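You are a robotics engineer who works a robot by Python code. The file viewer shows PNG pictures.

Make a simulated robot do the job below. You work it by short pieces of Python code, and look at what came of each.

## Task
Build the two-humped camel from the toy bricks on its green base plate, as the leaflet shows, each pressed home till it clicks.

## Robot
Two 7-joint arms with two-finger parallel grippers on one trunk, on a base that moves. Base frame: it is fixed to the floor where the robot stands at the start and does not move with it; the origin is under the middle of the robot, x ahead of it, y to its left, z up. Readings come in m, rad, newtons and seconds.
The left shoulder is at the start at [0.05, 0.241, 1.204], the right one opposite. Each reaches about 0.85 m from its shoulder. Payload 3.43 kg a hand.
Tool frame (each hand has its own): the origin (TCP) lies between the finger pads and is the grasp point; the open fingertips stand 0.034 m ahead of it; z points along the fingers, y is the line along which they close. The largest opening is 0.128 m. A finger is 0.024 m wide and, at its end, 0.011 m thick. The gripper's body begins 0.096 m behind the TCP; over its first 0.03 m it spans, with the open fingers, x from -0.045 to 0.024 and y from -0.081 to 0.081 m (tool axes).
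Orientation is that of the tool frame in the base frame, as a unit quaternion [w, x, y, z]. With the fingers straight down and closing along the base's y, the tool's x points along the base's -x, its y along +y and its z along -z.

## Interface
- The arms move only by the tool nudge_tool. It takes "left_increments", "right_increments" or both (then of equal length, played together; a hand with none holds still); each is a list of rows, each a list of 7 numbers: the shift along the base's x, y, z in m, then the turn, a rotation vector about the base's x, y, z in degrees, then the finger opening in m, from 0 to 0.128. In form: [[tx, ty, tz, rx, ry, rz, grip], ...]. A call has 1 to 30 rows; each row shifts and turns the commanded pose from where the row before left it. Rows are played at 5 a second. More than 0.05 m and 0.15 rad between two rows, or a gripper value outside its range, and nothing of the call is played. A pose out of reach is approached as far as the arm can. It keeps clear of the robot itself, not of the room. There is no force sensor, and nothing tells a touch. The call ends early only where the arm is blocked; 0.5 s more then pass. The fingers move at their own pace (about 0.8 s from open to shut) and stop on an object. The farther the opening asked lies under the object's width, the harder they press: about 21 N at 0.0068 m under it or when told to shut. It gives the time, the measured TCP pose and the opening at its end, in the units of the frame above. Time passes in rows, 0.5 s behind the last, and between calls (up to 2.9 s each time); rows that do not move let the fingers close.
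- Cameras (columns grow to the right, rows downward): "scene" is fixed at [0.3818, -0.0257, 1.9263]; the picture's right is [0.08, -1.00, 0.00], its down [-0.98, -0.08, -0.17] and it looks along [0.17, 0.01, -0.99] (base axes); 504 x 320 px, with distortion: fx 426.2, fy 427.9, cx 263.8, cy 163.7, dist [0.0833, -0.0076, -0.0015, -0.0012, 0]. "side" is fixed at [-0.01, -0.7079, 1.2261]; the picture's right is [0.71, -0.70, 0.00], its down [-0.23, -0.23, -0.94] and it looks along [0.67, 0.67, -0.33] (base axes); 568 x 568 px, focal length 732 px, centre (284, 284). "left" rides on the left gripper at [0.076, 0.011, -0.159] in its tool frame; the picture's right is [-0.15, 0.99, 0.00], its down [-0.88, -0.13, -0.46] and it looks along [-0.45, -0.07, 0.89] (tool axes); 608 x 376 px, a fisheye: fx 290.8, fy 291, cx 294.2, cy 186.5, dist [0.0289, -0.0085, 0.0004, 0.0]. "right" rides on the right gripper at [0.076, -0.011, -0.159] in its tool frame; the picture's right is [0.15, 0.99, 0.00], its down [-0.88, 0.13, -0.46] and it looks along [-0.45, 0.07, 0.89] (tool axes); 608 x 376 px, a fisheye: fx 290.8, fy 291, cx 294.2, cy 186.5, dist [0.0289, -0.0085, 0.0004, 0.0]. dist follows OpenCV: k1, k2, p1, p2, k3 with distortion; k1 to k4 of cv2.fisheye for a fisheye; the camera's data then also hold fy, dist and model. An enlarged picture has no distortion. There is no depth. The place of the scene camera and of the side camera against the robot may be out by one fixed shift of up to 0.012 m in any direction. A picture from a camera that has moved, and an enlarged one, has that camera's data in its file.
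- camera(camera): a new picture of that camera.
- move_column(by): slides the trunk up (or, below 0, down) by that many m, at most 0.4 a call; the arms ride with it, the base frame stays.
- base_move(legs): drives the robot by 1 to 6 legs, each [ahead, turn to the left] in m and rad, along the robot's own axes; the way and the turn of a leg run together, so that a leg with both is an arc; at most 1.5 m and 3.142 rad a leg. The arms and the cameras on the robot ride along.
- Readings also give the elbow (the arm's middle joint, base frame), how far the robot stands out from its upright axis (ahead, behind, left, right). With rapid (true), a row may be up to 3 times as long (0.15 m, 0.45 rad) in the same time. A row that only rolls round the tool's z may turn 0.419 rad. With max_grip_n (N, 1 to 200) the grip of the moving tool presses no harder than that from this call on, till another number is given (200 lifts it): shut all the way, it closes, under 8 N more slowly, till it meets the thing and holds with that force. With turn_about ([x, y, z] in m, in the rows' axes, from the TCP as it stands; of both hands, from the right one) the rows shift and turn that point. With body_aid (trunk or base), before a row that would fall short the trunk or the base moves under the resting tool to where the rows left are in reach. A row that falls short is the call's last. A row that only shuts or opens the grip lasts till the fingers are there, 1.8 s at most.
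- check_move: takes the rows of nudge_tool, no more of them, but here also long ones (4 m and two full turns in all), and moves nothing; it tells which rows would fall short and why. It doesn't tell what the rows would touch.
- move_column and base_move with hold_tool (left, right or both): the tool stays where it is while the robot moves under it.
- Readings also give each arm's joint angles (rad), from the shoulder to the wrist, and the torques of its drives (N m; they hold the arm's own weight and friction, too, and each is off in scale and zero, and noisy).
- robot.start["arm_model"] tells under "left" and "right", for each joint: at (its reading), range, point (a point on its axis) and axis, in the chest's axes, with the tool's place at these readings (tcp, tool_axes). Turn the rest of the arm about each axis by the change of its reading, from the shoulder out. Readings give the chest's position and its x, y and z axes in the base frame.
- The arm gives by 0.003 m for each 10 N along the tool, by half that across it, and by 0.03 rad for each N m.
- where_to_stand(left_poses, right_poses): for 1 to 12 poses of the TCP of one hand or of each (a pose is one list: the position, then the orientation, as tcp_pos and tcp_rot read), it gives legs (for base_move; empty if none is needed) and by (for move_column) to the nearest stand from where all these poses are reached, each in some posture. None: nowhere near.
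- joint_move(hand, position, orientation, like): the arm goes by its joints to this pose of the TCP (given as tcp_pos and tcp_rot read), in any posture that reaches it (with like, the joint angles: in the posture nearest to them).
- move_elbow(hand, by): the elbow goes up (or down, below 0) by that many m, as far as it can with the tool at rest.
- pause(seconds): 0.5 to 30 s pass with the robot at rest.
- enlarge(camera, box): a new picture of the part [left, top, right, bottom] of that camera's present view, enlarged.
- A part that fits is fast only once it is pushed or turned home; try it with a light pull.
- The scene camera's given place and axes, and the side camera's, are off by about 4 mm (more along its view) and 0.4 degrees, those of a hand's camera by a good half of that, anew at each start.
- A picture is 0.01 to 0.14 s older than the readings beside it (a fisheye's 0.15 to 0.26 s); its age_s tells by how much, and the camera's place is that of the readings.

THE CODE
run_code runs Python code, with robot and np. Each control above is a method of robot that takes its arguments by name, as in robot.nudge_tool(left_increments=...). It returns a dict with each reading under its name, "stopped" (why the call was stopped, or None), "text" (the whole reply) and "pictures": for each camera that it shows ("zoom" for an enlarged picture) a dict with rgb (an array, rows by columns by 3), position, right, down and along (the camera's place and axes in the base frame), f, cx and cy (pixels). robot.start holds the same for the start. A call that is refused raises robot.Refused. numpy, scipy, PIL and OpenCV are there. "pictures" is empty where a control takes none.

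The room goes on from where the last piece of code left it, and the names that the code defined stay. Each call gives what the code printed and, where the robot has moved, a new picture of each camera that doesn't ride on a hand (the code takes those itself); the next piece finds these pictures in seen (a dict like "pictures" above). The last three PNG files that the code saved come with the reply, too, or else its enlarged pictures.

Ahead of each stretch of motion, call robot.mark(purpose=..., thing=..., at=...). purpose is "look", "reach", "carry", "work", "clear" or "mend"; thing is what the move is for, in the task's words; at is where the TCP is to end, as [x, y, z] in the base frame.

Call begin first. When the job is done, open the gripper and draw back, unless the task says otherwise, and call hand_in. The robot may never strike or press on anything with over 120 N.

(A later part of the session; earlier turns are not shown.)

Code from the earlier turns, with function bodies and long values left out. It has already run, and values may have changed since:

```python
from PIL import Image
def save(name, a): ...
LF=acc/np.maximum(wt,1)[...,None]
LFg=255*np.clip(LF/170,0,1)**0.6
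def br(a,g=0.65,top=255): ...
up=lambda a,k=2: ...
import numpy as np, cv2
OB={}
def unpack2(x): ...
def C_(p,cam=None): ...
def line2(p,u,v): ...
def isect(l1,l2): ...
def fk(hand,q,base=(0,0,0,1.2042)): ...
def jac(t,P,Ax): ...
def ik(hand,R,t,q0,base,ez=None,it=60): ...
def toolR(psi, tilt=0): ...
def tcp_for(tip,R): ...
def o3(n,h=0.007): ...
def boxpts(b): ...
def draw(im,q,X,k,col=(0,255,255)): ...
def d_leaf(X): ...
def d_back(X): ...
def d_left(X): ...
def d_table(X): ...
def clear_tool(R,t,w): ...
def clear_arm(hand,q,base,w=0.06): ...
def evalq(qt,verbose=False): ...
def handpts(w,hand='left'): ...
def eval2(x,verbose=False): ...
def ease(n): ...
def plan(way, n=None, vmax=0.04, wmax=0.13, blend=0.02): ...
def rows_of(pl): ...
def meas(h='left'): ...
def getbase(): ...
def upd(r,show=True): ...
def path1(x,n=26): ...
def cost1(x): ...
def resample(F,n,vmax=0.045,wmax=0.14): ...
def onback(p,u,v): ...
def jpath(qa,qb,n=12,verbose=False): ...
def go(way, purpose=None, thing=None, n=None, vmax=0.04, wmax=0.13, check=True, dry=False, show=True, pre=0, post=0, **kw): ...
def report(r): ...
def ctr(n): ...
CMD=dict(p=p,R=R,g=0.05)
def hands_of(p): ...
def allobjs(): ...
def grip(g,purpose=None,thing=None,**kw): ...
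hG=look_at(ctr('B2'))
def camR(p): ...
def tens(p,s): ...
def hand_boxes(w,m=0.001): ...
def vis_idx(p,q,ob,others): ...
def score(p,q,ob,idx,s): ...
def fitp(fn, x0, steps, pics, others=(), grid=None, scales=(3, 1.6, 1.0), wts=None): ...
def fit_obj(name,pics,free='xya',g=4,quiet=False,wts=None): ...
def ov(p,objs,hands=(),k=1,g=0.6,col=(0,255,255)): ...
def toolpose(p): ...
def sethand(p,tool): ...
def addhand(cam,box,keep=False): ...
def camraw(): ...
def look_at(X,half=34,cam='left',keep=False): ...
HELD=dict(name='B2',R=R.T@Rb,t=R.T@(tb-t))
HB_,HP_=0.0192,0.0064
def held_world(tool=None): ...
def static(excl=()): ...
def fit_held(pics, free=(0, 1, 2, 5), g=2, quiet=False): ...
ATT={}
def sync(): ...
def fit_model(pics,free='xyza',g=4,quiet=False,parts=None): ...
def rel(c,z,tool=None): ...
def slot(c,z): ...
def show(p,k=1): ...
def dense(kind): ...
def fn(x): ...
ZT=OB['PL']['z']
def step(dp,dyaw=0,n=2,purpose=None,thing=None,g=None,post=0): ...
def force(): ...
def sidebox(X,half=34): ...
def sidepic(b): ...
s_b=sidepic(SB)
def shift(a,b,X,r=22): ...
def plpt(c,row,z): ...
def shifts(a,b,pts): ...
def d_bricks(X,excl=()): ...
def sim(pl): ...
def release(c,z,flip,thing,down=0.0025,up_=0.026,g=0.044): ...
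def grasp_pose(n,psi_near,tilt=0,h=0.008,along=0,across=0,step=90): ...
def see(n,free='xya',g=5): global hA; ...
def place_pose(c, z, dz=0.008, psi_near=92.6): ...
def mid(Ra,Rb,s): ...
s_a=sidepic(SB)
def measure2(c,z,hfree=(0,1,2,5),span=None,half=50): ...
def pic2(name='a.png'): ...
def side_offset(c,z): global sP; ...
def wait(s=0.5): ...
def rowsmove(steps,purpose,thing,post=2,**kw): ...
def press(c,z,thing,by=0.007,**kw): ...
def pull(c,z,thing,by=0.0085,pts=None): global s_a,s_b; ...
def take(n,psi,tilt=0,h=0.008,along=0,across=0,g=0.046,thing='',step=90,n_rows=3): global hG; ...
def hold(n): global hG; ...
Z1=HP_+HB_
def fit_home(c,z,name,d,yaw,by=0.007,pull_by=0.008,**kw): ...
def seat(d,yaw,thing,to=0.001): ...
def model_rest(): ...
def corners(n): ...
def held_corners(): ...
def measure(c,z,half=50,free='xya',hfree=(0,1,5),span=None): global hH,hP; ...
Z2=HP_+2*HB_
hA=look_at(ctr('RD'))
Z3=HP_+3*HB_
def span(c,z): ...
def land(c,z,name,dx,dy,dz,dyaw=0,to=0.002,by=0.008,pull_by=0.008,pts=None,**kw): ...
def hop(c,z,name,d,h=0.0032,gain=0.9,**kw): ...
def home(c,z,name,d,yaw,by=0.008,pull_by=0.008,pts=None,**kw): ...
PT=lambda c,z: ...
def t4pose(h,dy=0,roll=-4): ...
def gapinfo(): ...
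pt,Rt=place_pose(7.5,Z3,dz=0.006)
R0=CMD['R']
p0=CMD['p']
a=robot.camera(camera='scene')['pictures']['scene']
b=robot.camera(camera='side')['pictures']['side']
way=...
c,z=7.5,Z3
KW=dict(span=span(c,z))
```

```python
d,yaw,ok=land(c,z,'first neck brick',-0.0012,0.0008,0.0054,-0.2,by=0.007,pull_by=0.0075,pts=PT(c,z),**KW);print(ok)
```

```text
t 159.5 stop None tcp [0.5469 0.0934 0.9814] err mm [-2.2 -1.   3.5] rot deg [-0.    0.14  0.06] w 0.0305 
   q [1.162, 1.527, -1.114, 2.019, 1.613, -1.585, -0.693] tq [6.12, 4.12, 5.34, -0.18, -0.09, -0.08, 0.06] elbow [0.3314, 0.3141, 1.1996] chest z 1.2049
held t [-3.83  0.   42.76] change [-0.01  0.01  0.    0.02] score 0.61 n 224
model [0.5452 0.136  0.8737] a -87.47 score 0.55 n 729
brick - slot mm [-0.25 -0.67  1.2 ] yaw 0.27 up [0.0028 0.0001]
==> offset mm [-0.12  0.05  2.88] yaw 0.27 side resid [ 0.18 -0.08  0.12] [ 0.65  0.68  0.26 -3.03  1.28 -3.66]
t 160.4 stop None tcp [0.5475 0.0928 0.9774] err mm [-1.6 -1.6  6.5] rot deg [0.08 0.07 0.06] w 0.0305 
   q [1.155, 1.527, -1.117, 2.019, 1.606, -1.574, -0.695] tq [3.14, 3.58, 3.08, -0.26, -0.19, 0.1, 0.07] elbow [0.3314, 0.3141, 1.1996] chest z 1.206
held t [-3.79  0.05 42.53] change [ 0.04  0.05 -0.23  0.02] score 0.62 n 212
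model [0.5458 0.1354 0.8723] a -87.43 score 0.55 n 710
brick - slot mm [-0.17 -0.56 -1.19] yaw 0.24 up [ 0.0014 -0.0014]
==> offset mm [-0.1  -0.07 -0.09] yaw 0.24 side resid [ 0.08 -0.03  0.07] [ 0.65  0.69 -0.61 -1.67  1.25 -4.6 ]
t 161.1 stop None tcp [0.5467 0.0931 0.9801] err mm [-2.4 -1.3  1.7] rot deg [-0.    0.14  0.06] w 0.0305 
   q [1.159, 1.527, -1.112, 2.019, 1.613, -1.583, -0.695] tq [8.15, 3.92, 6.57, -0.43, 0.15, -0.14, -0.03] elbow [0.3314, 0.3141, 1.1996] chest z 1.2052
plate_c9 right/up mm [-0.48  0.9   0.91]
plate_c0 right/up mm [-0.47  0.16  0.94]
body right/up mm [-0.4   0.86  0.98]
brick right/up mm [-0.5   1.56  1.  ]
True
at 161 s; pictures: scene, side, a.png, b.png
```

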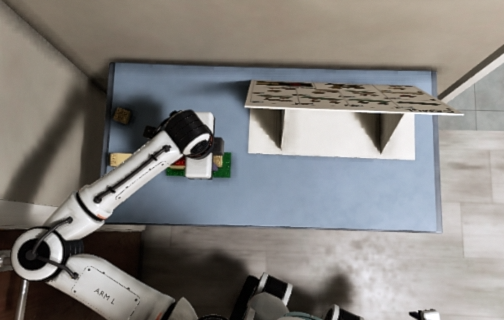

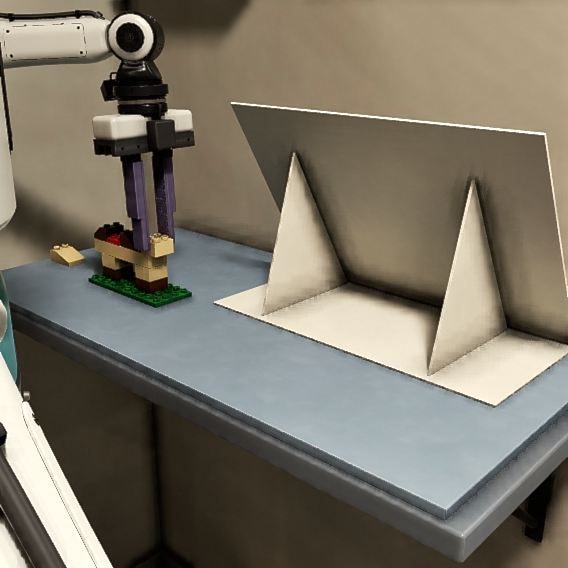

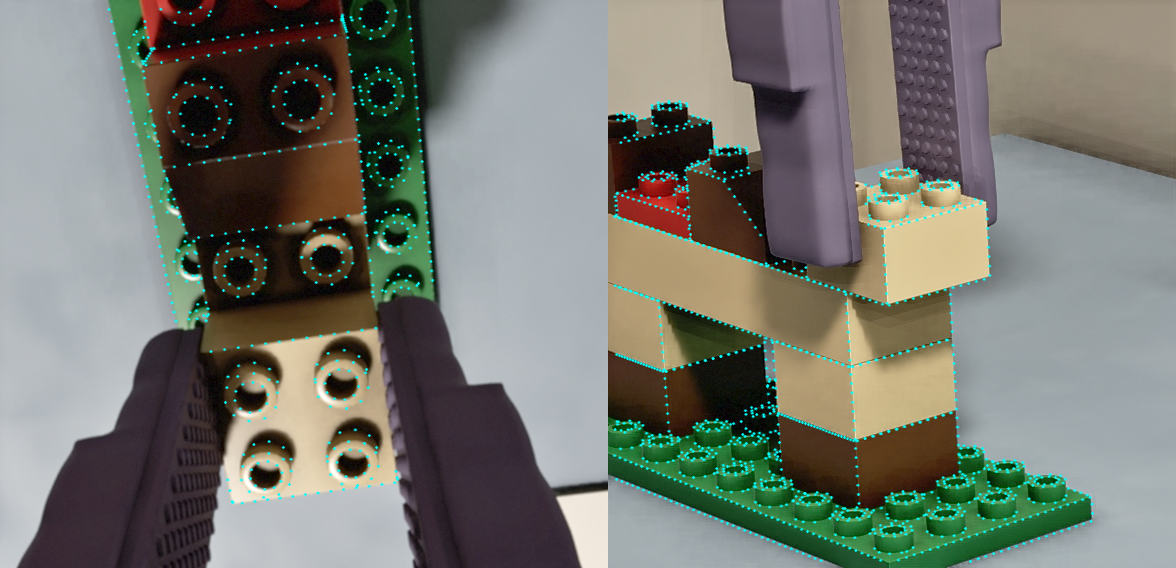

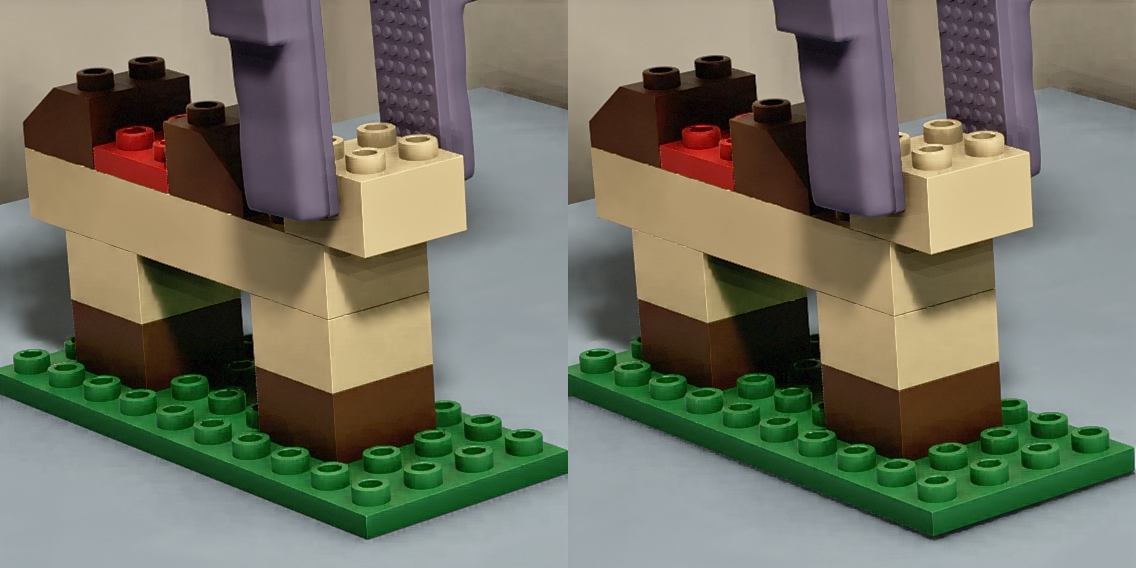

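```python
d,yaw=measure2(c,z,**KW);pic2()
SB=sidebox([plpt(7,0.5,Z3)],half=24);s=sidepic(SB)
save('b.png',br(s['rgb']))
shifts(s_a,s_b,dict(plate_c9r0=plpt(9,0,0.008),plate_c9r3=plpt(9,3,0.008),foot=plpt(7.5,0.5,Z1),leg=plpt(7.5,0.5,Z2),leg_r=plpt(7.5,2.5,Z2),brick_corner=plpt(8.5,0.5,Z3),brick_r=plpt(8.5,2.5,Z3+0.01),brick_stud=plpt(8,2,Z3+0.022),hump=plpt(4,1,Z3+0.022),hump2=plpt(1,1,Z3+0.022)))
```

```text
held t [-3.86  0.05 42.66] change [-0.07 -0.01  0.13  0.22] score 0.60 n 222
model [0.545  0.1356 0.8752] a -87.48 score 0.54 n 720
brick - slot mm [-0.18 -0.67 -1.49] yaw 0.27 up [0.0028 0.0001]
==> offset mm [-0.08  0.08  0.2 ] yaw 0.27 side resid [ 0.13 -0.05  0.11] [ 0.64  0.69 -0.14 -3.75  4.32 -0.03]
plate_c9r0 right/up mm [-0.46  0.87  0.92]
plate_c9r3 right/up mm [-0.45  0.75  0.99]
foot right/up mm [-0.46  0.81  0.99]
leg right/up mm [-0.52  0.86  0.91]
leg_r right/up mm [-0.48  0.8   0.99]
brick_corner right/up mm [-0.46  0.93  0.99]
brick_r right/up mm [-0.43  0.87  0.99]
brick_stud right/up mm [-0.43  0.89  0.97]
hump right/up mm [-0.49  0.56  0.99]
hump2 right/up mm [-0.5   0.33  1.  ]
at 161 s; pictures: a.png, b.png
```

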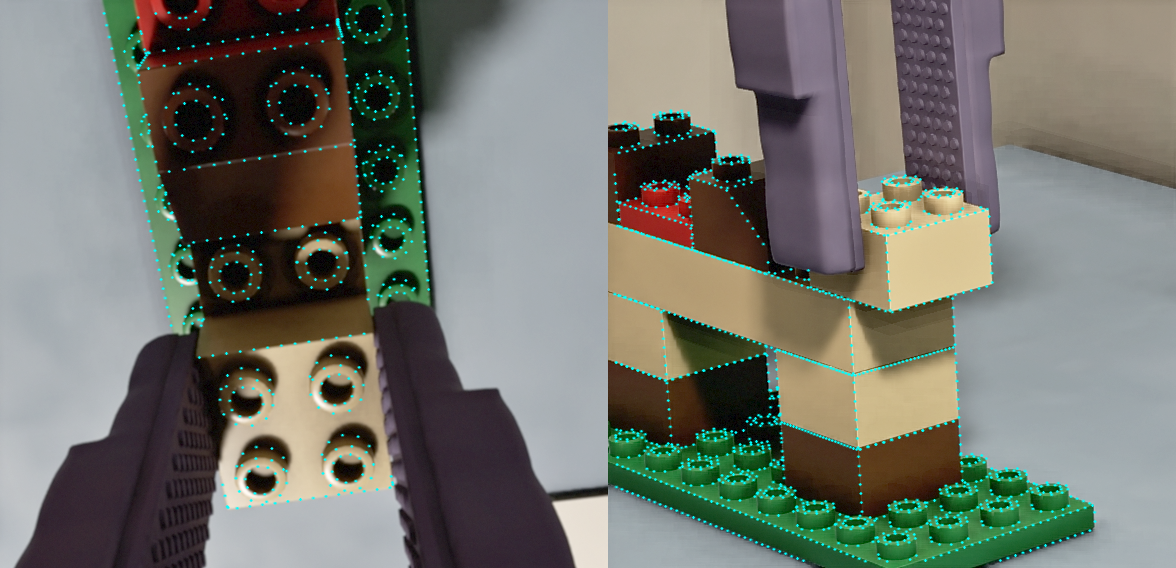

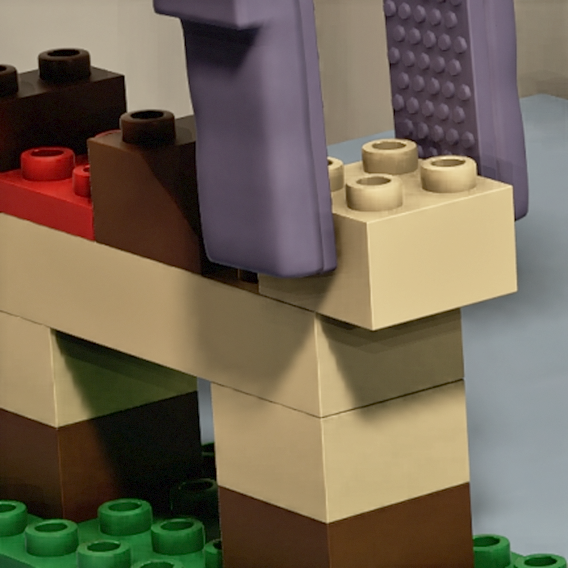

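```python
release(c,z,0,'first neck brick',down=0.002,up_=0.03)
print(OB['PL'],CMD)
```

```text
t 162.8 stop None tcp [0.5463 0.0924 1.0092] err mm [-2.8 -2.   2.8] rot deg [-0.    0.14  0.06] w 0.0435 
   q [1.203, 1.517, -1.058, 2.014, 1.651, -1.672, -0.684] tq [7.15, 3.64, 6.32, -0.4, 0.05, -0.11, 0.01] elbow [0.3355, 0.3119, 1.2015] chest z 1.2054
{'kind': 'base', 'x': 0.5449706944056039, 'y': 0.13564171363666372, 'z': 0.8726900085584254, 'a': -1.526760024025073} {'p': array([0.5491, 0.0944, 1.0064]), 'R': array([[-0.0428,  0.9991,  0.0022],
       [ 0.9977,  0.0428, -0.0523],
       [-0.0523, -0.    , -0.9986]]), 'g': 0.044}
at 163 s; pictures: scene, side
```

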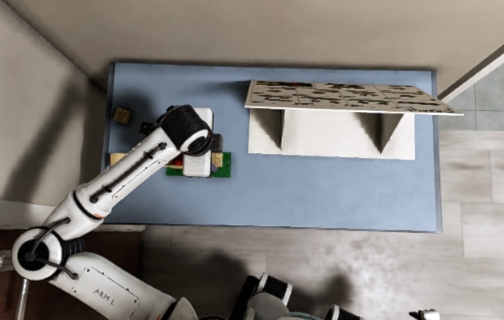

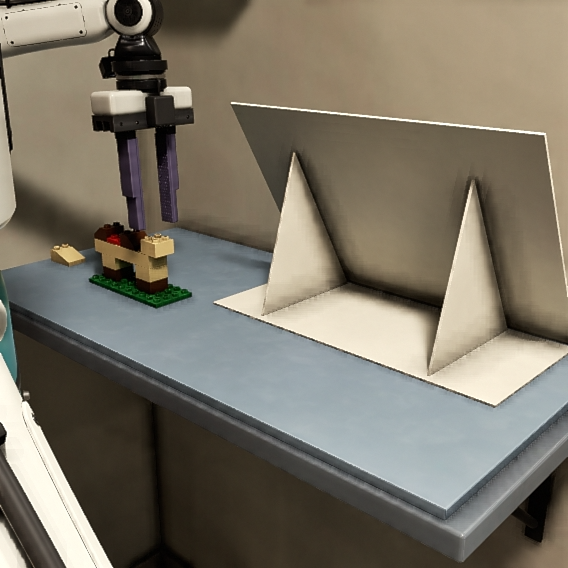

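```python
OB['PL'].update(x=0.5455,y=0.1356,z=ZT,a=np.radians(-87.45));sync()
print(ATT)
ph,Rh=grasp_pose('T2',75,0,h=0.033,along=0.004);print(ph,Rh)
pg,Rg=grasp_pose('T2',75,0,h=0.005,along=0.004);print(pg, ctr('T2'))
R0=CMD['R'];p0=CMD['p']
way=[(np.array([0.585,0.135,1.02]),mid(R0,Rh,0.2),0.046),(np.array([0.64,0.28,0.985]),mid(R0,Rh,0.85),0.046),(ph+np.array([0,0,0.008]),Rh,0.046),(ph,Rh,0.046)]
go(way,'reach','tan brick for the neck',dry=True,post=3)
print(clear_tool(Rg,pg,0.046))
```

```text
{'B2': (6.5, 0.0064, 0), 'B1': (1.5, 0.0064, 0), 'T3': (6.5, 0.025599999999999998, 0), 'T1': (1.5, 0.025599999999999998, 0), 'BD': (3.5, 0.0448, 0), 'RD': (2.5, 0.064, 0), 'S2': (0.5, 0.064, 3.141592653589793), 'S1': (4.5, 0.064, 0), 'T4': (7.5, 0.064, 0)}
[0.6518 0.3398 0.9397] [[ 0.2585  0.966   0.    ]
 [ 0.966  -0.2585  0.    ]
 [ 0.      0.     -1.    ]]
[0.6518 0.3398 0.9117] [0.6507 0.3359 0.8827]
fingers to bricks (0.0116, 'T2', 10) held to bricks None
13 rows; clear leaf/back/left/table [0.0635 0.0787 0.0572 0.0317] ik 0.000 [ 1.12  1.43 -1.13  1.04  1.52 -1.54 -1.9 ] [0.354  0.2996 1.1868] every row is in reach
{'leaf': (0.27, 0.298), 'back': (0.079, 0.11), 'left': (0.057, 0.129)}
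at 163 s; pictures: scene, side
```

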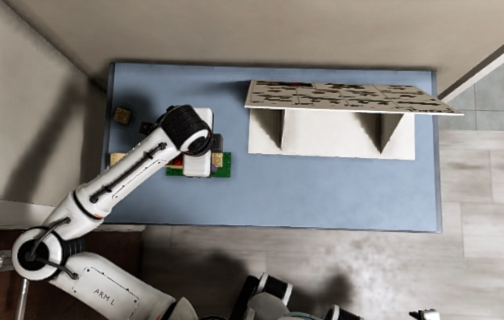

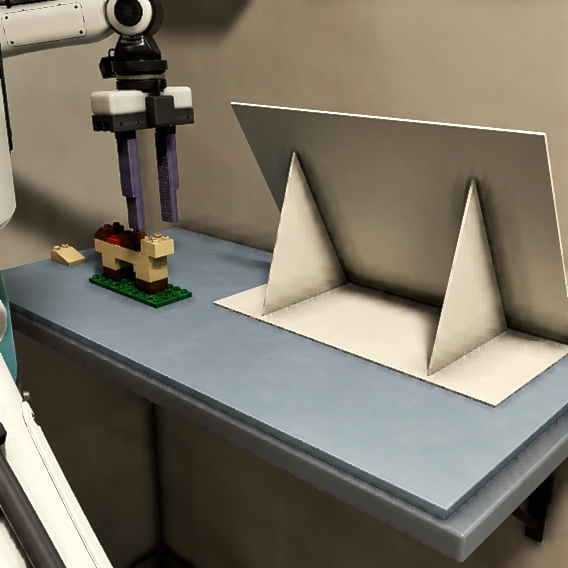

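```python
go(way,'reach','tan brick for the neck',post=3)
see('T2');save('a.png',show(hA));print(OB['T2'])
```

```text
fingers to bricks (0.0116, 'T2', 10) held to bricks None
13 rows; clear leaf/back/left/table [0.0635 0.0787 0.0572 0.0317] ik 0.000 [ 1.12  1.43 -1.13  1.04  1.52 -1.54 -1.9 ] [0.354  0.2996 1.1868] every row is in reach
t 165.5 stop None tcp [0.6506 0.3368 0.9403] err mm [-1.2 -3.   0.6] rot deg [0.   0.   0.02] w 0.0457 
   q [1.115, 1.44, -1.129, 1.059, 1.527, -1.532, -1.881] tq [7.31, 7.5, 5.44, 0.93, 0.0, -0.01, 0.06] elbow [0.3502, 0.3037, 1.1921] chest z 1.2063
T2 fit [0.6525 0.3381 0.8727] a -14.76 score 0.67 n 290
moved by mm 2.8
{'kind': 'b22', 'x': 0.6525094369111616, 'y': 0.3380929836602377, 'z': 0.8726900085584254, 'a': -0.2576714160539538}
at 166 s; pictures: scene, side, a.png
```

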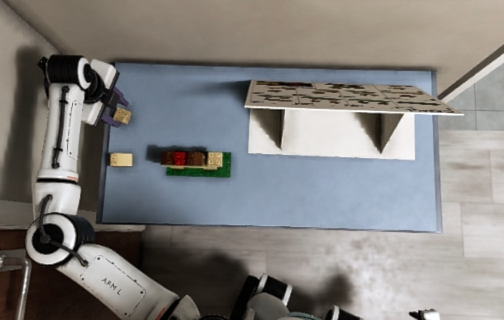

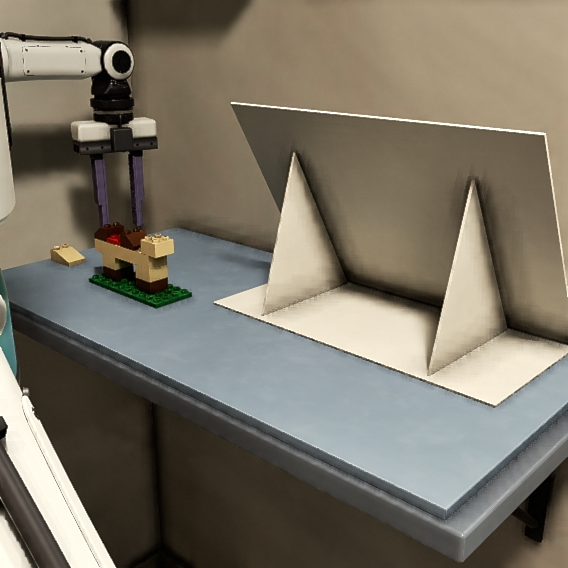

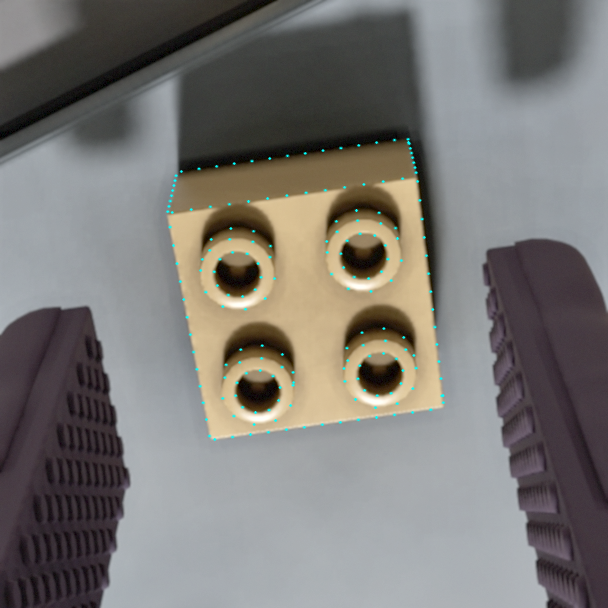

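```python
take('T2',75,0,h=0.006,along=0.006,thing='tan brick for the neck')
print(HELD);save('a.png',show(hG))
```

```text
fingers to bricks (0.0069, 'T2', 2) held to bricks None
clear [0.274  0.0763 0.0531 0.0047]
t 167.7 stop None tcp [0.6522 0.342  0.9137] err mm [-1.8 -1.9  1. ] rot deg [ 0.02  0.16 -0.19] w 0.0304 
   q [1.061, 1.412, -1.145, 1.005, 1.548, -1.464, -1.913] tq [7.95, 7.81, 5.42, 0.04, -0.03, -0.04, 0.05] elbow [0.3574, 0.2984, 1.1822] chest z 1.2063
T2 fit [0.6511 0.3375 0.8727] a -14.58 score 0.62 n 212
held t [-4.92  0.07 41.62] change [-0.27 -0.02  0.61 -1.38] score 0.63 n 218
{'name': 'T2', 'R': array([[ 0.0046,  1.    ,  0.    ],
       [ 1.    , -0.0046,  0.    ],
       [ 0.    ,  0.    , -1.    ]]), 't': array([-0.0049,  0.0001,  0.0416])}
at 168 s; pictures: scene, side, a.png
```

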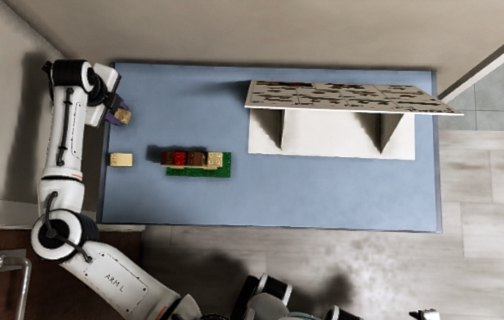

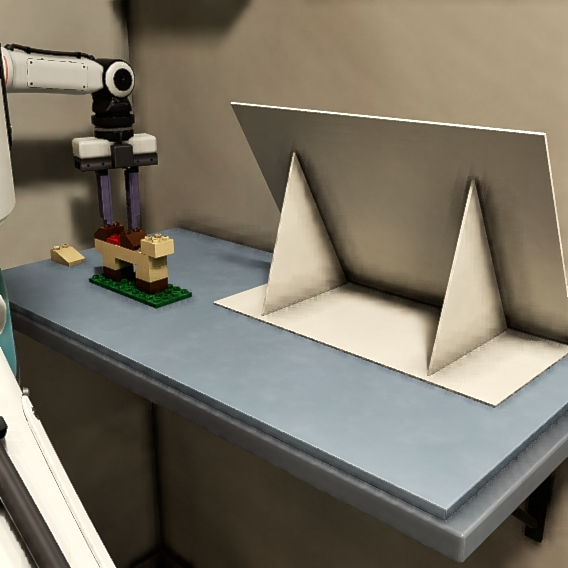

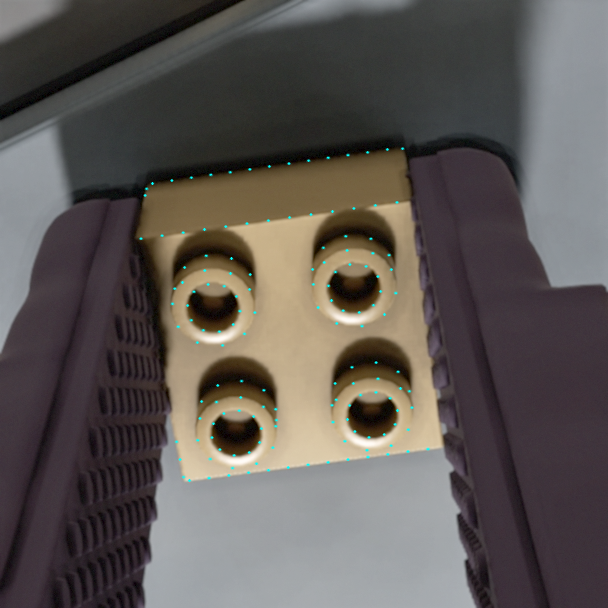

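```python
c,z=7.5,Z3+HB_
pt,Rt=place_pose(c,z,dz=0.006);pt=pt+np.array([0.0012,0.0,-0.001])
R0=CMD['R'];p0=CMD['p']
way=[(p0+np.array([0,-0.002,0.02]),R0,0.),(np.array([0.635,0.27,1.0]),mid(R0,Rt,0.25),0.),(np.array([0.575,0.125,1.035]),mid(R0,Rt,0.9),0.),(pt+np.array([0,0,0.018]),Rt,0.),(pt,Rt,0.)]
go(way,'carry','second neck brick',dry=True,post=3)
```

```text
fingers to bricks (0.0082, 'T4', 11) held to bricks (0.0006, 'T4', 11)
14 rows; clear leaf/back/left/table [0.055  0.0763 0.0531 0.0047] ik 0.000 [ 1.19  1.49 -1.06  2.02  1.6  -1.7  -0.66] [0.3421 0.3076 1.199 ] every row is in reach
at 168 s; pictures: scene, side
```

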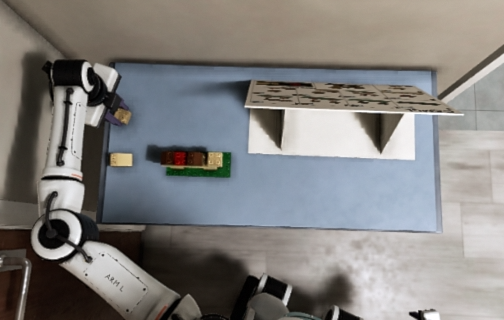

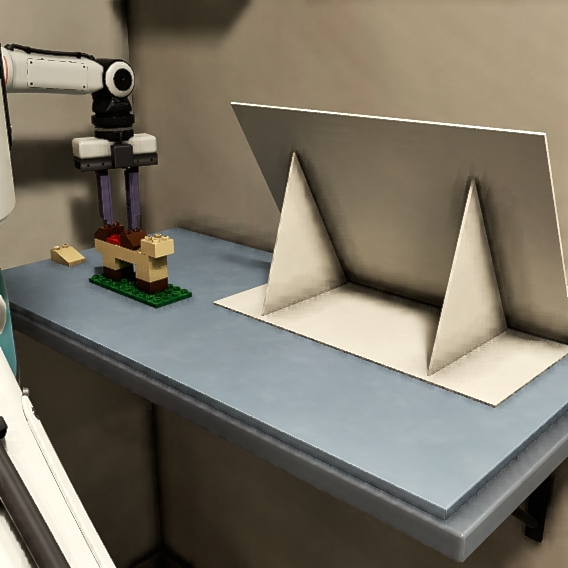

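```python
go(way,'carry','second neck brick',post=3)
KW=dict(span=span(c,z))
d,yaw=measure2(c,z,**KW);pic2()
```

```text
fingers to bricks (0.0082, 'T4', 11) held to bricks (0.0006, 'T4', 11)
14 rows; clear leaf/back/left/table [0.055  0.0763 0.0531 0.0047] ik 0.000 [ 1.19  1.49 -1.06  2.02  1.6  -1.7  -0.66] [0.3421 0.3076 1.199 ] every row is in reach
t 170.6 stop None tcp [0.5479 0.0907 1.0035] err mm [-0.7 -1.9  1. ] rot deg [-0.09  0.24 -0.01] w 0.0304 
   q [1.122, 1.471, -0.988, 2.021, 1.597, -1.714, -0.653] tq [7.46, 4.04, 6.01, -0.5, 0.01, -0.19, 0.04] elbow [0.3438, 0.3098, 1.1942] chest z 1.2063
held t [-4.96  0.05 41.74] change [-0.04 -0.01  0.11 -1.15] score 0.62 n 218
model [0.5456 0.1366 0.8736] a -87.18 score 0.54 n 789
brick - slot mm [-0.03 -2.98  5.01] yaw -0.22 up [0.0042 0.0015]
==> offset mm [ 0.1  -2.46  6.44] yaw -0.22 side resid [ 0.2  -0.1   0.11] [ 0.64  0.69  0.07 -3.09  1.1  -5.11]
at 171 s; pictures: scene, side, a.png
```

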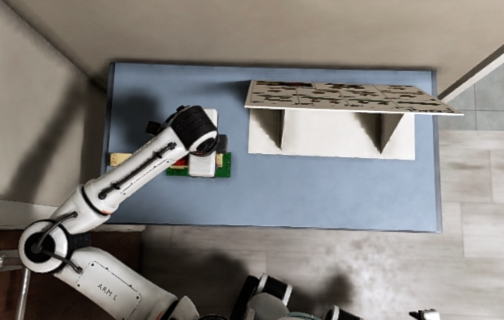

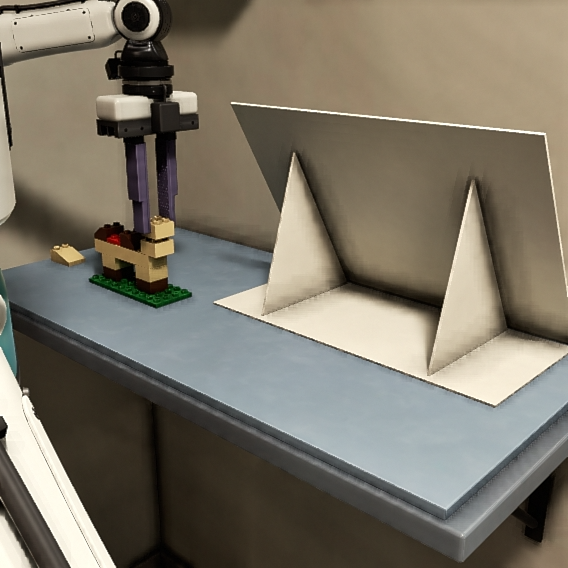

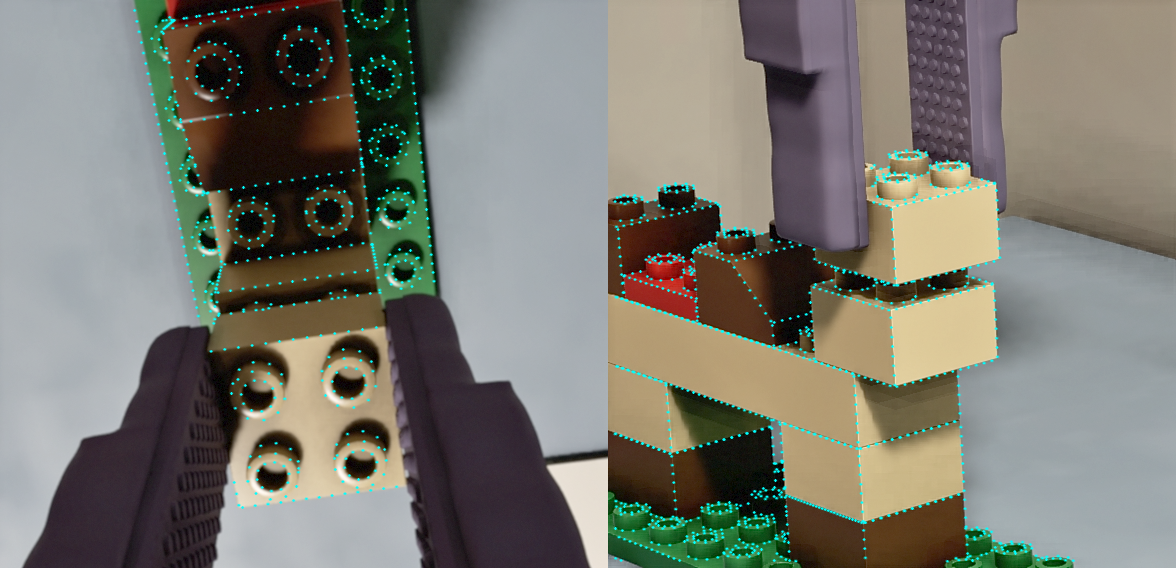

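```python
rowsmove([(-0.0001,0.0024,-0.0005),(0,0,-0.0007)],'carry','second neck brick',post=3)
d,yaw=measure2(c,z,**KW);pic2()
```

```text
t 171.7 stop None tcp [0.5472 0.0924 1.002 ] err mm [-1.3 -2.6  0.7] rot deg [-0.09  0.24 -0.01] w 0.0304 
   q [1.119, 1.478, -0.99, 2.019, 1.595, -1.707, -0.66] tq [7.72, 5.14, 6.37, -0.15, 0.03, -0.13, 0.07] elbow [0.3433, 0.3071, 1.1977] chest z 1.2063
held t [-4.86  0.03 41.5 ] change [ 0.1  -0.02 -0.24  1.48] score 0.62 n 218
model [0.545  0.1361 0.8736] a -87.10 score 0.54 n 774
brick - slot mm [-0.22 -0.68  3.68] yaw -0.38 up [0.0042 0.0015]
==> offset mm [-0.05 -0.07  5.36] yaw -0.38 side resid [ 0.28 -0.15  0.13] [ 0.64  0.69  0.22 -3.    2.24 -6.41]
at 172 s; pictures: scene, side, a.png
```

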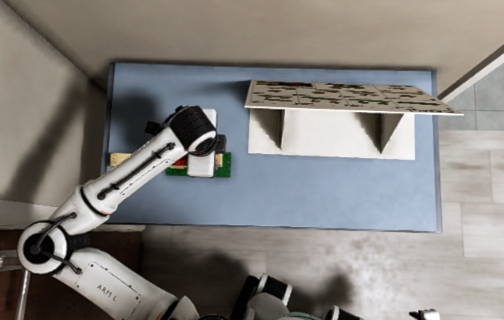

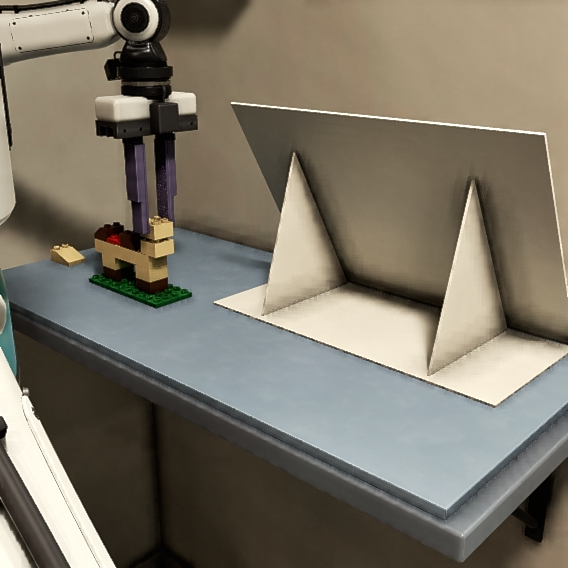

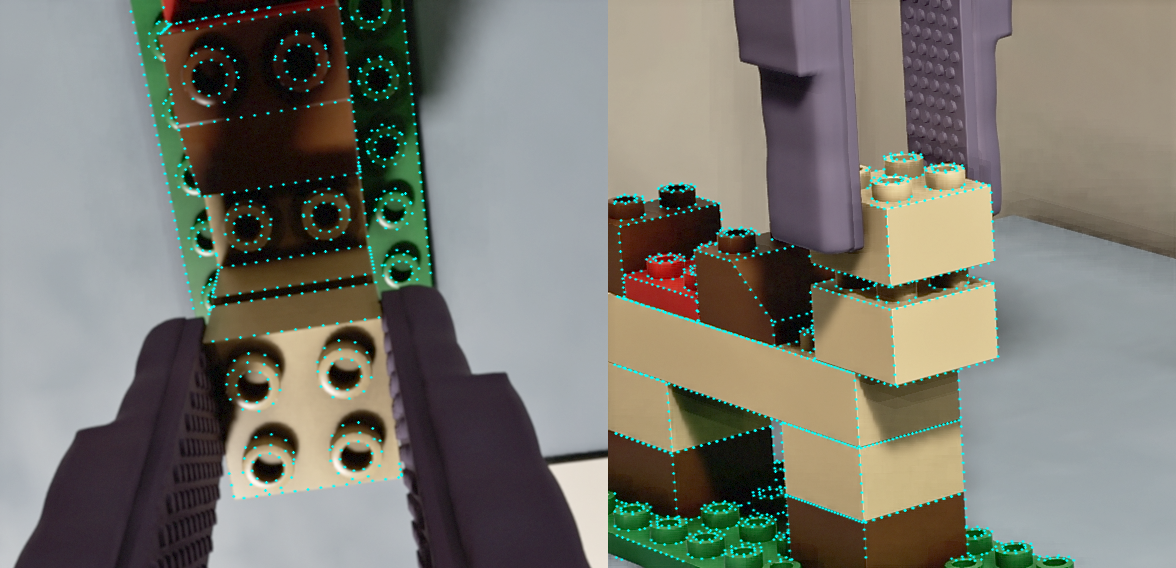

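```python
PT2=lambda c,z: dict(plate_c9=plpt(9,3,0.008),plate_c0=plpt(0.5,0,0.008),leg=plpt(7.5,2.5,Z2),neck1=plpt(8.5,0.5,Z3),top=plpt(8.5,2.5,z+0.015))
d,yaw,ok=land(c,z,'second neck brick',0,0,0.0054,0.3,by=0.008,pull_by=0.0085,pts=PT2(c,z),**KW);print(ok)
```

```text
t 172.8 stop None tcp [0.5471 0.0939 1.0008] err mm [-1.4 -1.1  2.9] rot deg [-0.08 -0.08  0.01] w 0.0304 
   q [1.114, 1.489, -0.991, 2.028, 1.592, -1.696, -0.654] tq [6.8, 4.87, 5.24, -0.05, -0.08, -0.01, 0.09] elbow [0.3396, 0.3073, 1.1975] chest z 1.2064
held t [-4.94  0.05 41.56] change [-0.08  0.02  0.06  1.33] score 0.61 n 219
model [0.546  0.1364 0.8735] a -87.19 score 0.54 n 759
brick - slot mm [-0.89  0.46  2.57] yaw -0.05 up [-0.0014  0.0014]
==> offset mm [-0.78  1.    4.02] yaw -0.05 side resid [ 0.18 -0.09  0.1 ] [ 0.64  0.69 -0.28 -3.05  0.77 -5.41]
NOT SEATED
False
at 173 s; pictures: scene, side, a.png
```

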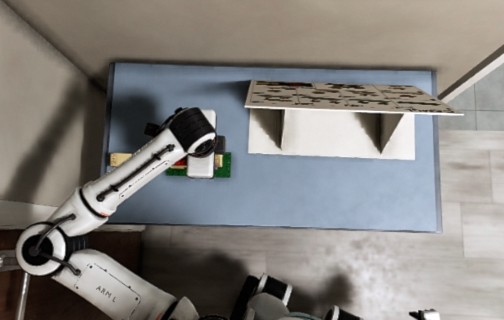

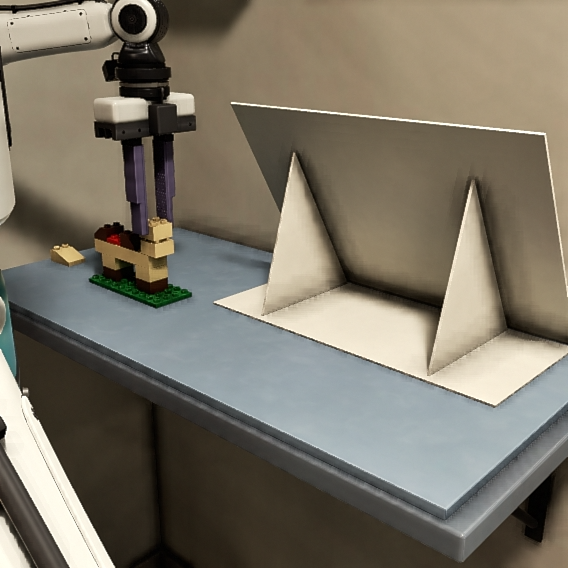

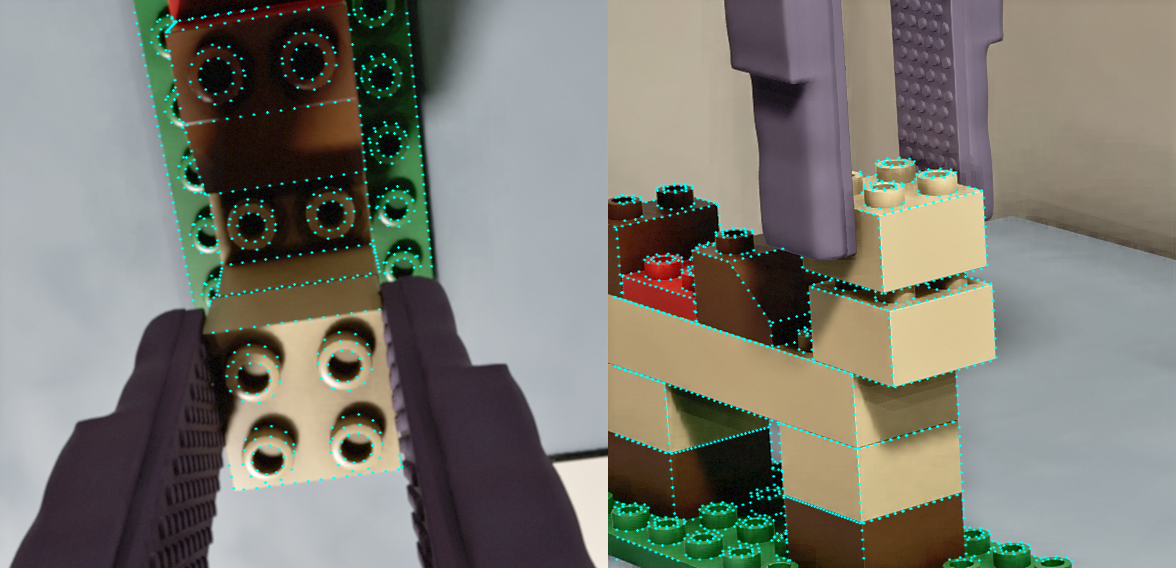

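```python
d,yaw=hop(c,z,'second neck brick',d,h=0.003,gain=0.85,**KW)
d,yaw,ok=home(c,z,'second neck brick',d,yaw,by=0.008,pull_by=0.0085,pts=PT2(c,z),**KW);print(ok)
```

```text
t 174.3 stop None tcp [0.5481 0.0929 1.001 ] err mm [-1.  -1.2  3.1] rot deg [0.   0.   0.01] w 0.0304 
   q [1.112, 1.484, -0.99, 2.025, 1.59, -1.698, -0.653] tq [7.26, 5.02, 5.68, -0.34, -0.04, -0.02, 0.07] elbow [0.3424, 0.3078, 1.1981] chest z 1.2064
held t [-4.85  0.03 41.47] change [ 0.1  -0.02 -0.09 -1.29] score 0.62 n 217
model [0.5461 0.1364 0.8741] a -87.09 score 0.55 n 762
brick - slot mm [-0.2  -0.42  2.25] yaw -0.07 up [0. 0.]
==> offset mm [-0.12  0.08  3.54] yaw -0.07 side resid [ 0.12 -0.06  0.08] [ 0.64  0.68 -0.19 -3.53  1.28 -4.41]
t 175.2 stop None tcp [0.5473 0.0927 0.9966] err mm [-1.8 -1.4  6.7] rot deg [-0.08 -0.24  0.01] w 0.0304 
   q [1.101, 1.485, -0.995, 2.026, 1.583, -1.684, -0.654] tq [4.97, 3.02, 3.39, -0.25, -0.06, 0.28, 0.06] elbow [0.3404, 0.3105, 1.1977] chest z 1.2075
held t [-4.75  0.05 41.18] change [ 0.09  0.02 -0.29  0.13] score 0.61 n 209
model [0.5456 0.1362 0.8738] a -87.07 score 0.53 n 742
brick - slot mm [-0.32 -0.41 -1.6 ] yaw -0.10 up [-0.0043  0.0013]
==> offset mm [-0.19  0.07 -0.24] yaw -0.10 side resid [ 0.27 -0.14  0.12] [ 0.64  0.69  0.11 -3.23  2.05 -5.86]
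t 175.9 stop None tcp [0.5468 0.0918 1.0002] err mm [-2.3 -2.3  1.8] rot deg [-0.16 -0.    0.01] w 0.0304 
   q [1.107, 1.485, -0.988, 2.028, 1.592, -1.695, -0.651] tq [7.85, 4.71, 6.87, 0.1, 0.04, -0.15, 0.11] elbow [0.3424, 0.3085, 1.1972] chest z 1.2063
plate_c9 right/up mm [-0.41  1.75  0.99]
plate_c0 right/up mm [-0.4  -0.06  0.95]
leg right/up mm [-0.75  1.74  0.99]
neck1 right/up mm [-0.87  1.86  0.99]
top right/up mm [-0.82  1.87  0.99]
True
at 176 s; pictures: scene, side, a.png, b.png
```

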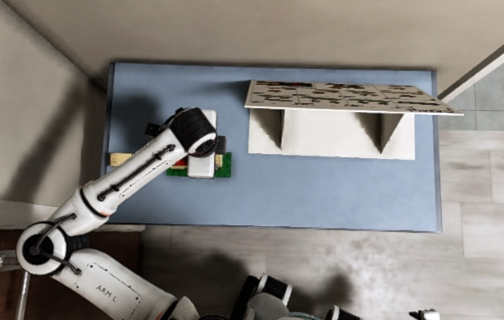

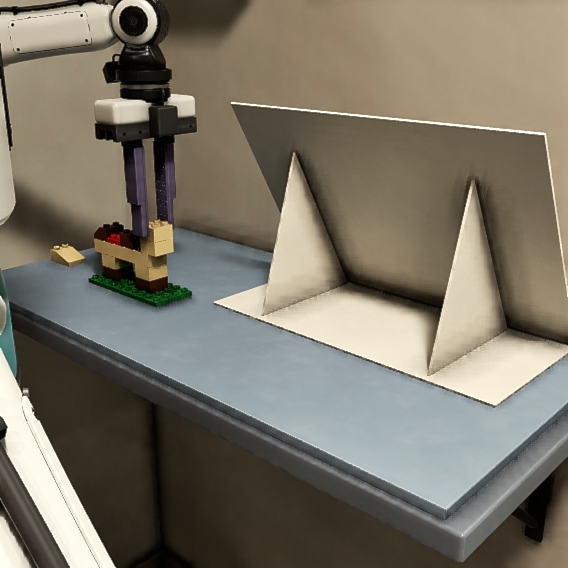

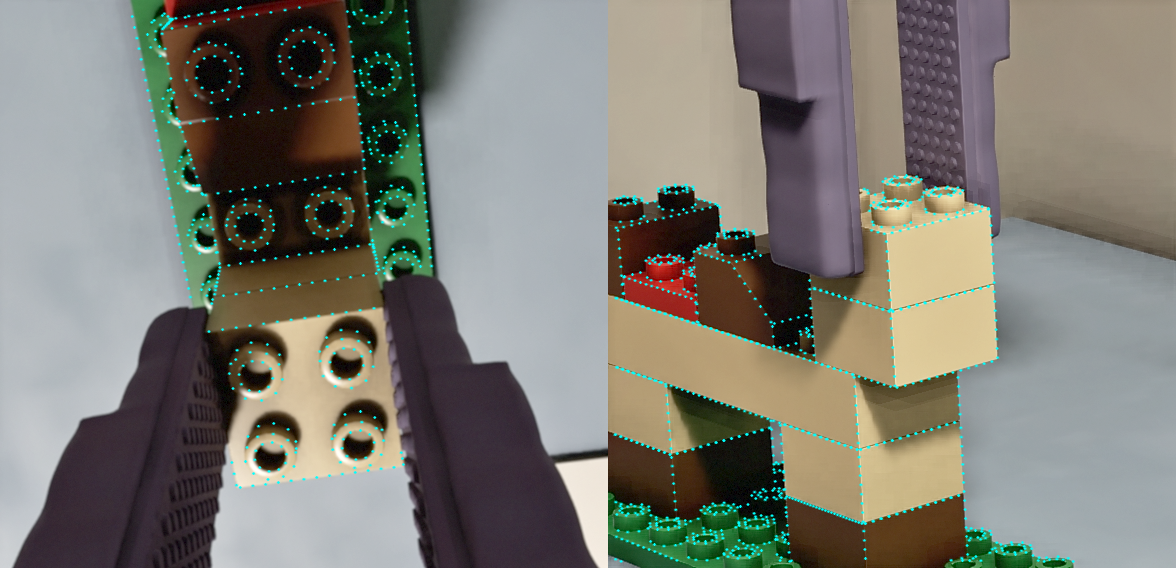

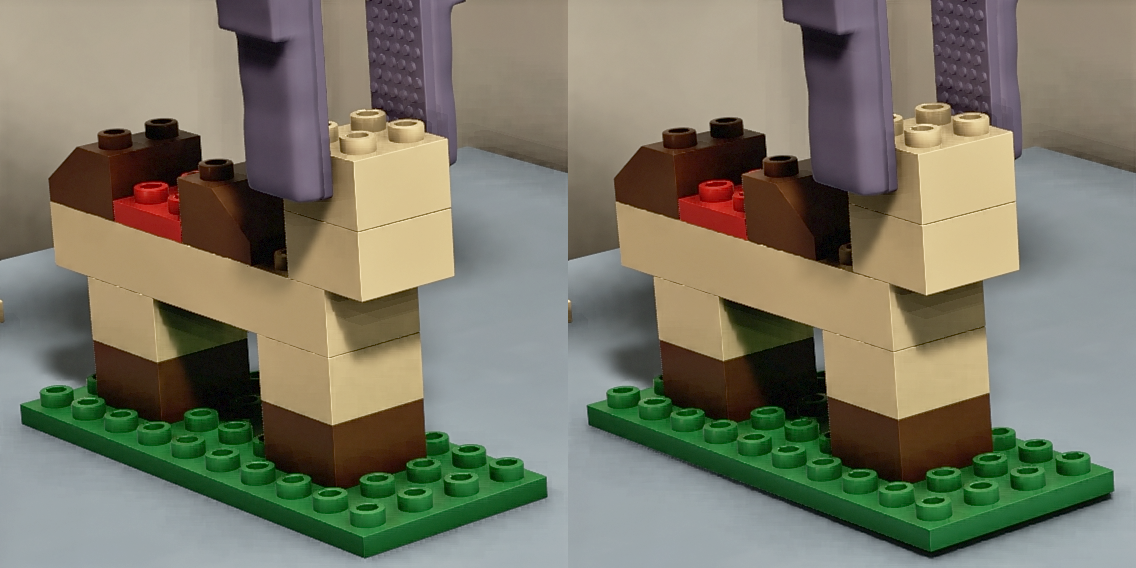

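```python
release(c,z,0,'second neck brick',down=0.003,up_=0.026)
OB['PL'].update(x=0.5456,y=0.1362,z=ZT,a=np.radians(-87.1));sync()
ph,Rh=grasp_pose('HD',96.4,0,h=0.033,along=0.012,step=180);print(ph,Rh)
pg,Rg=grasp_pose('HD',96.4,0,h=0.005,along=0.012,step=180);print(pg, ctr('HD'))
R0=CMD['R'];p0=CMD['p']
way=[(np.array([0.547,0.14,1.035]),mid(R0,Rh,0.2),0.046),(np.array([0.541,0.27,1.02]),mid(R0,Rh,0.8),0.046),(ph+np.array([0,-0.004,0.018]),Rh,0.046),(ph,Rh,0.046)]
go(way,'reach','tan slope for the head',dry=True,post=3)
print(clear_tool(Rg,pg,0.046))
```

```text
t 177.6 stop None tcp [0.5476 0.0913 1.0228] err mm [-1.5 -2.8  1.4] rot deg [-0.16 -0.17  0.01] w 0.0444 
   q [1.147, 1.47, -0.948, 2.018, 1.62, -1.768, -0.646] tq [8.04, 4.19, 6.44, -0.05, -0.02, -0.19, 0.12] elbow [0.3434, 0.3062, 1.1991] chest z 1.2064
[0.5381 0.3365 0.9397] [[-0.1108  0.9938  0.    ]
 [ 0.9938  0.1108  0.    ]
 [ 0.      0.     -1.    ]]
[0.5381 0.3365 0.9117] [0.5395 0.3245 0.8827]
fingers to bricks (0.011, 'T2', 1) held to bricks None
13 rows; clear leaf/back/left/table [0.0567 0.1953 0.0513 0.0317] ik 0.000 [ 1.03  1.85 -1.3   1.58  1.72 -1.32 -1.39] [0.2458 0.337  1.246 ] every row is in reach
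{'leaf': (0.279, 0.326), 'back': (0.195, 0.225), 'left': (0.051, 0.136)}
at 178 s; pictures: scene, side
```

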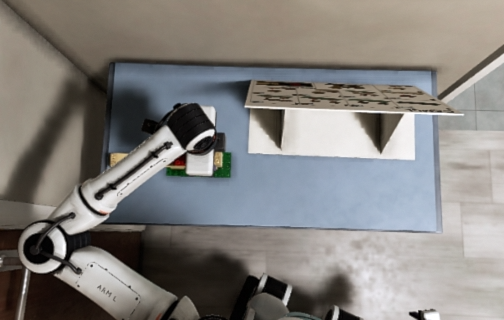

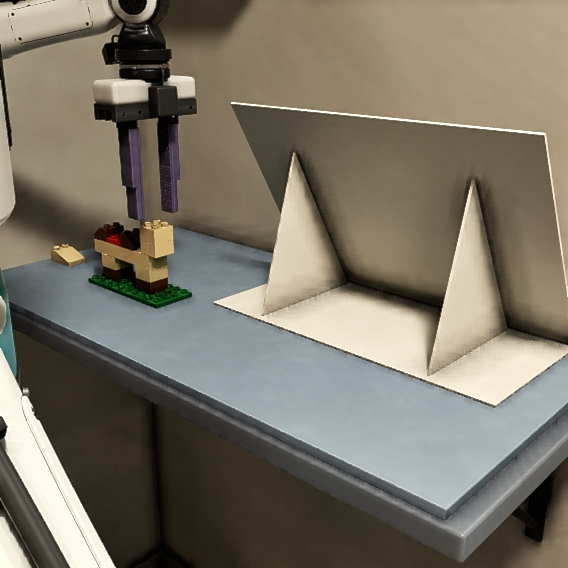

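```python
go(way,'reach','tan slope for the head',post=3)
see('HD');save('a.png',show(hA));print(OB['HD'])
```

```text
fingers to bricks (0.011, 'T2', 1) held to bricks None
13 rows; clear leaf/back/left/table [0.0567 0.1953 0.0513 0.0317] ik 0.000 [ 1.03  1.85 -1.3   1.58  1.72 -1.32 -1.39] [0.2458 0.337  1.246 ] every row is in reach
t 180.3 stop None tcp [0.5358 0.3358 0.9406] err mm [-2.3 -0.7  0.9] rot deg [-0.25  0.07  0.12] w 0.0444 
   q [1.025, 1.862, -1.29, 1.593, 1.724, -1.325, -1.382] tq [3.17, 8.2, 6.44, -0.75, -0.1, -0.06, 0.11] elbow [0.2459, 0.3387, 1.2482] chest z 1.2064
HD fit [0.5405 0.3276 0.8727] a -83.60 score 0.63 n 273
moved by mm 3.3
{'kind': 's23', 'x': 0.5405484865158898, 'y': 0.3276455529270927, 'z': 0.8726900085584254, 'a': -1.4591143796977986}
at 180 s; pictures: scene, side, a.png
```

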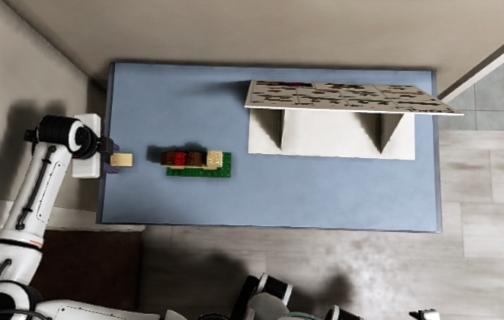

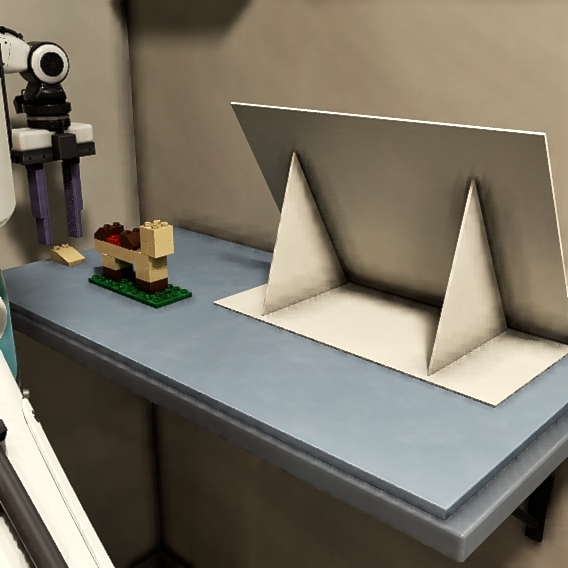

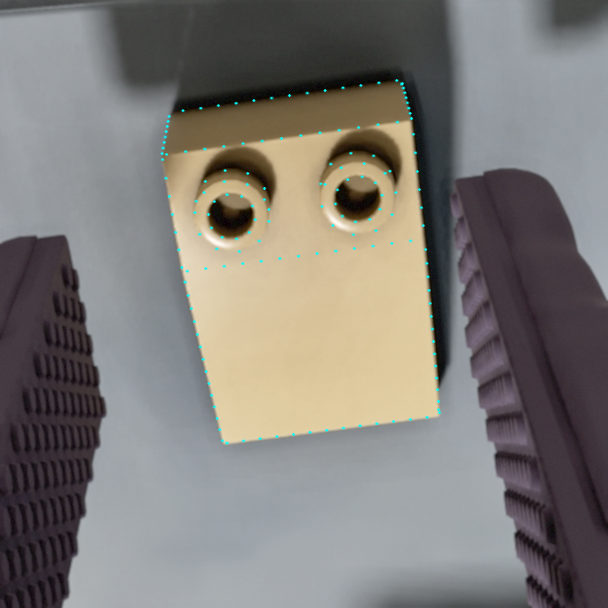

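```python
print(type(LF),getattr(LF,'shape',None),getattr(LF,'dtype',None),getattr(LFg,'shape',None),np.max(LF),np.max(LFg))
x=np.clip(LFg if np.max(LFg)>2 else LFg*255,0,255).astype(np.uint8)
save('a.png',x)
```

```text
<class 'numpy.ndarray'> (1650, 2400, 3) float64 (1650, 2400, 3) 240.6 255.0
at 180 s; pictures: none, as the robot has not moved
```

```python
x=np.clip(LFg,0,255).astype(np.uint8)
Image.fromarray(cv2.resize(x,(1400,962),interpolation=cv2.INTER_AREA)).save('leaf.png')
```

```text
at 180 s; pictures: leaf.png
```

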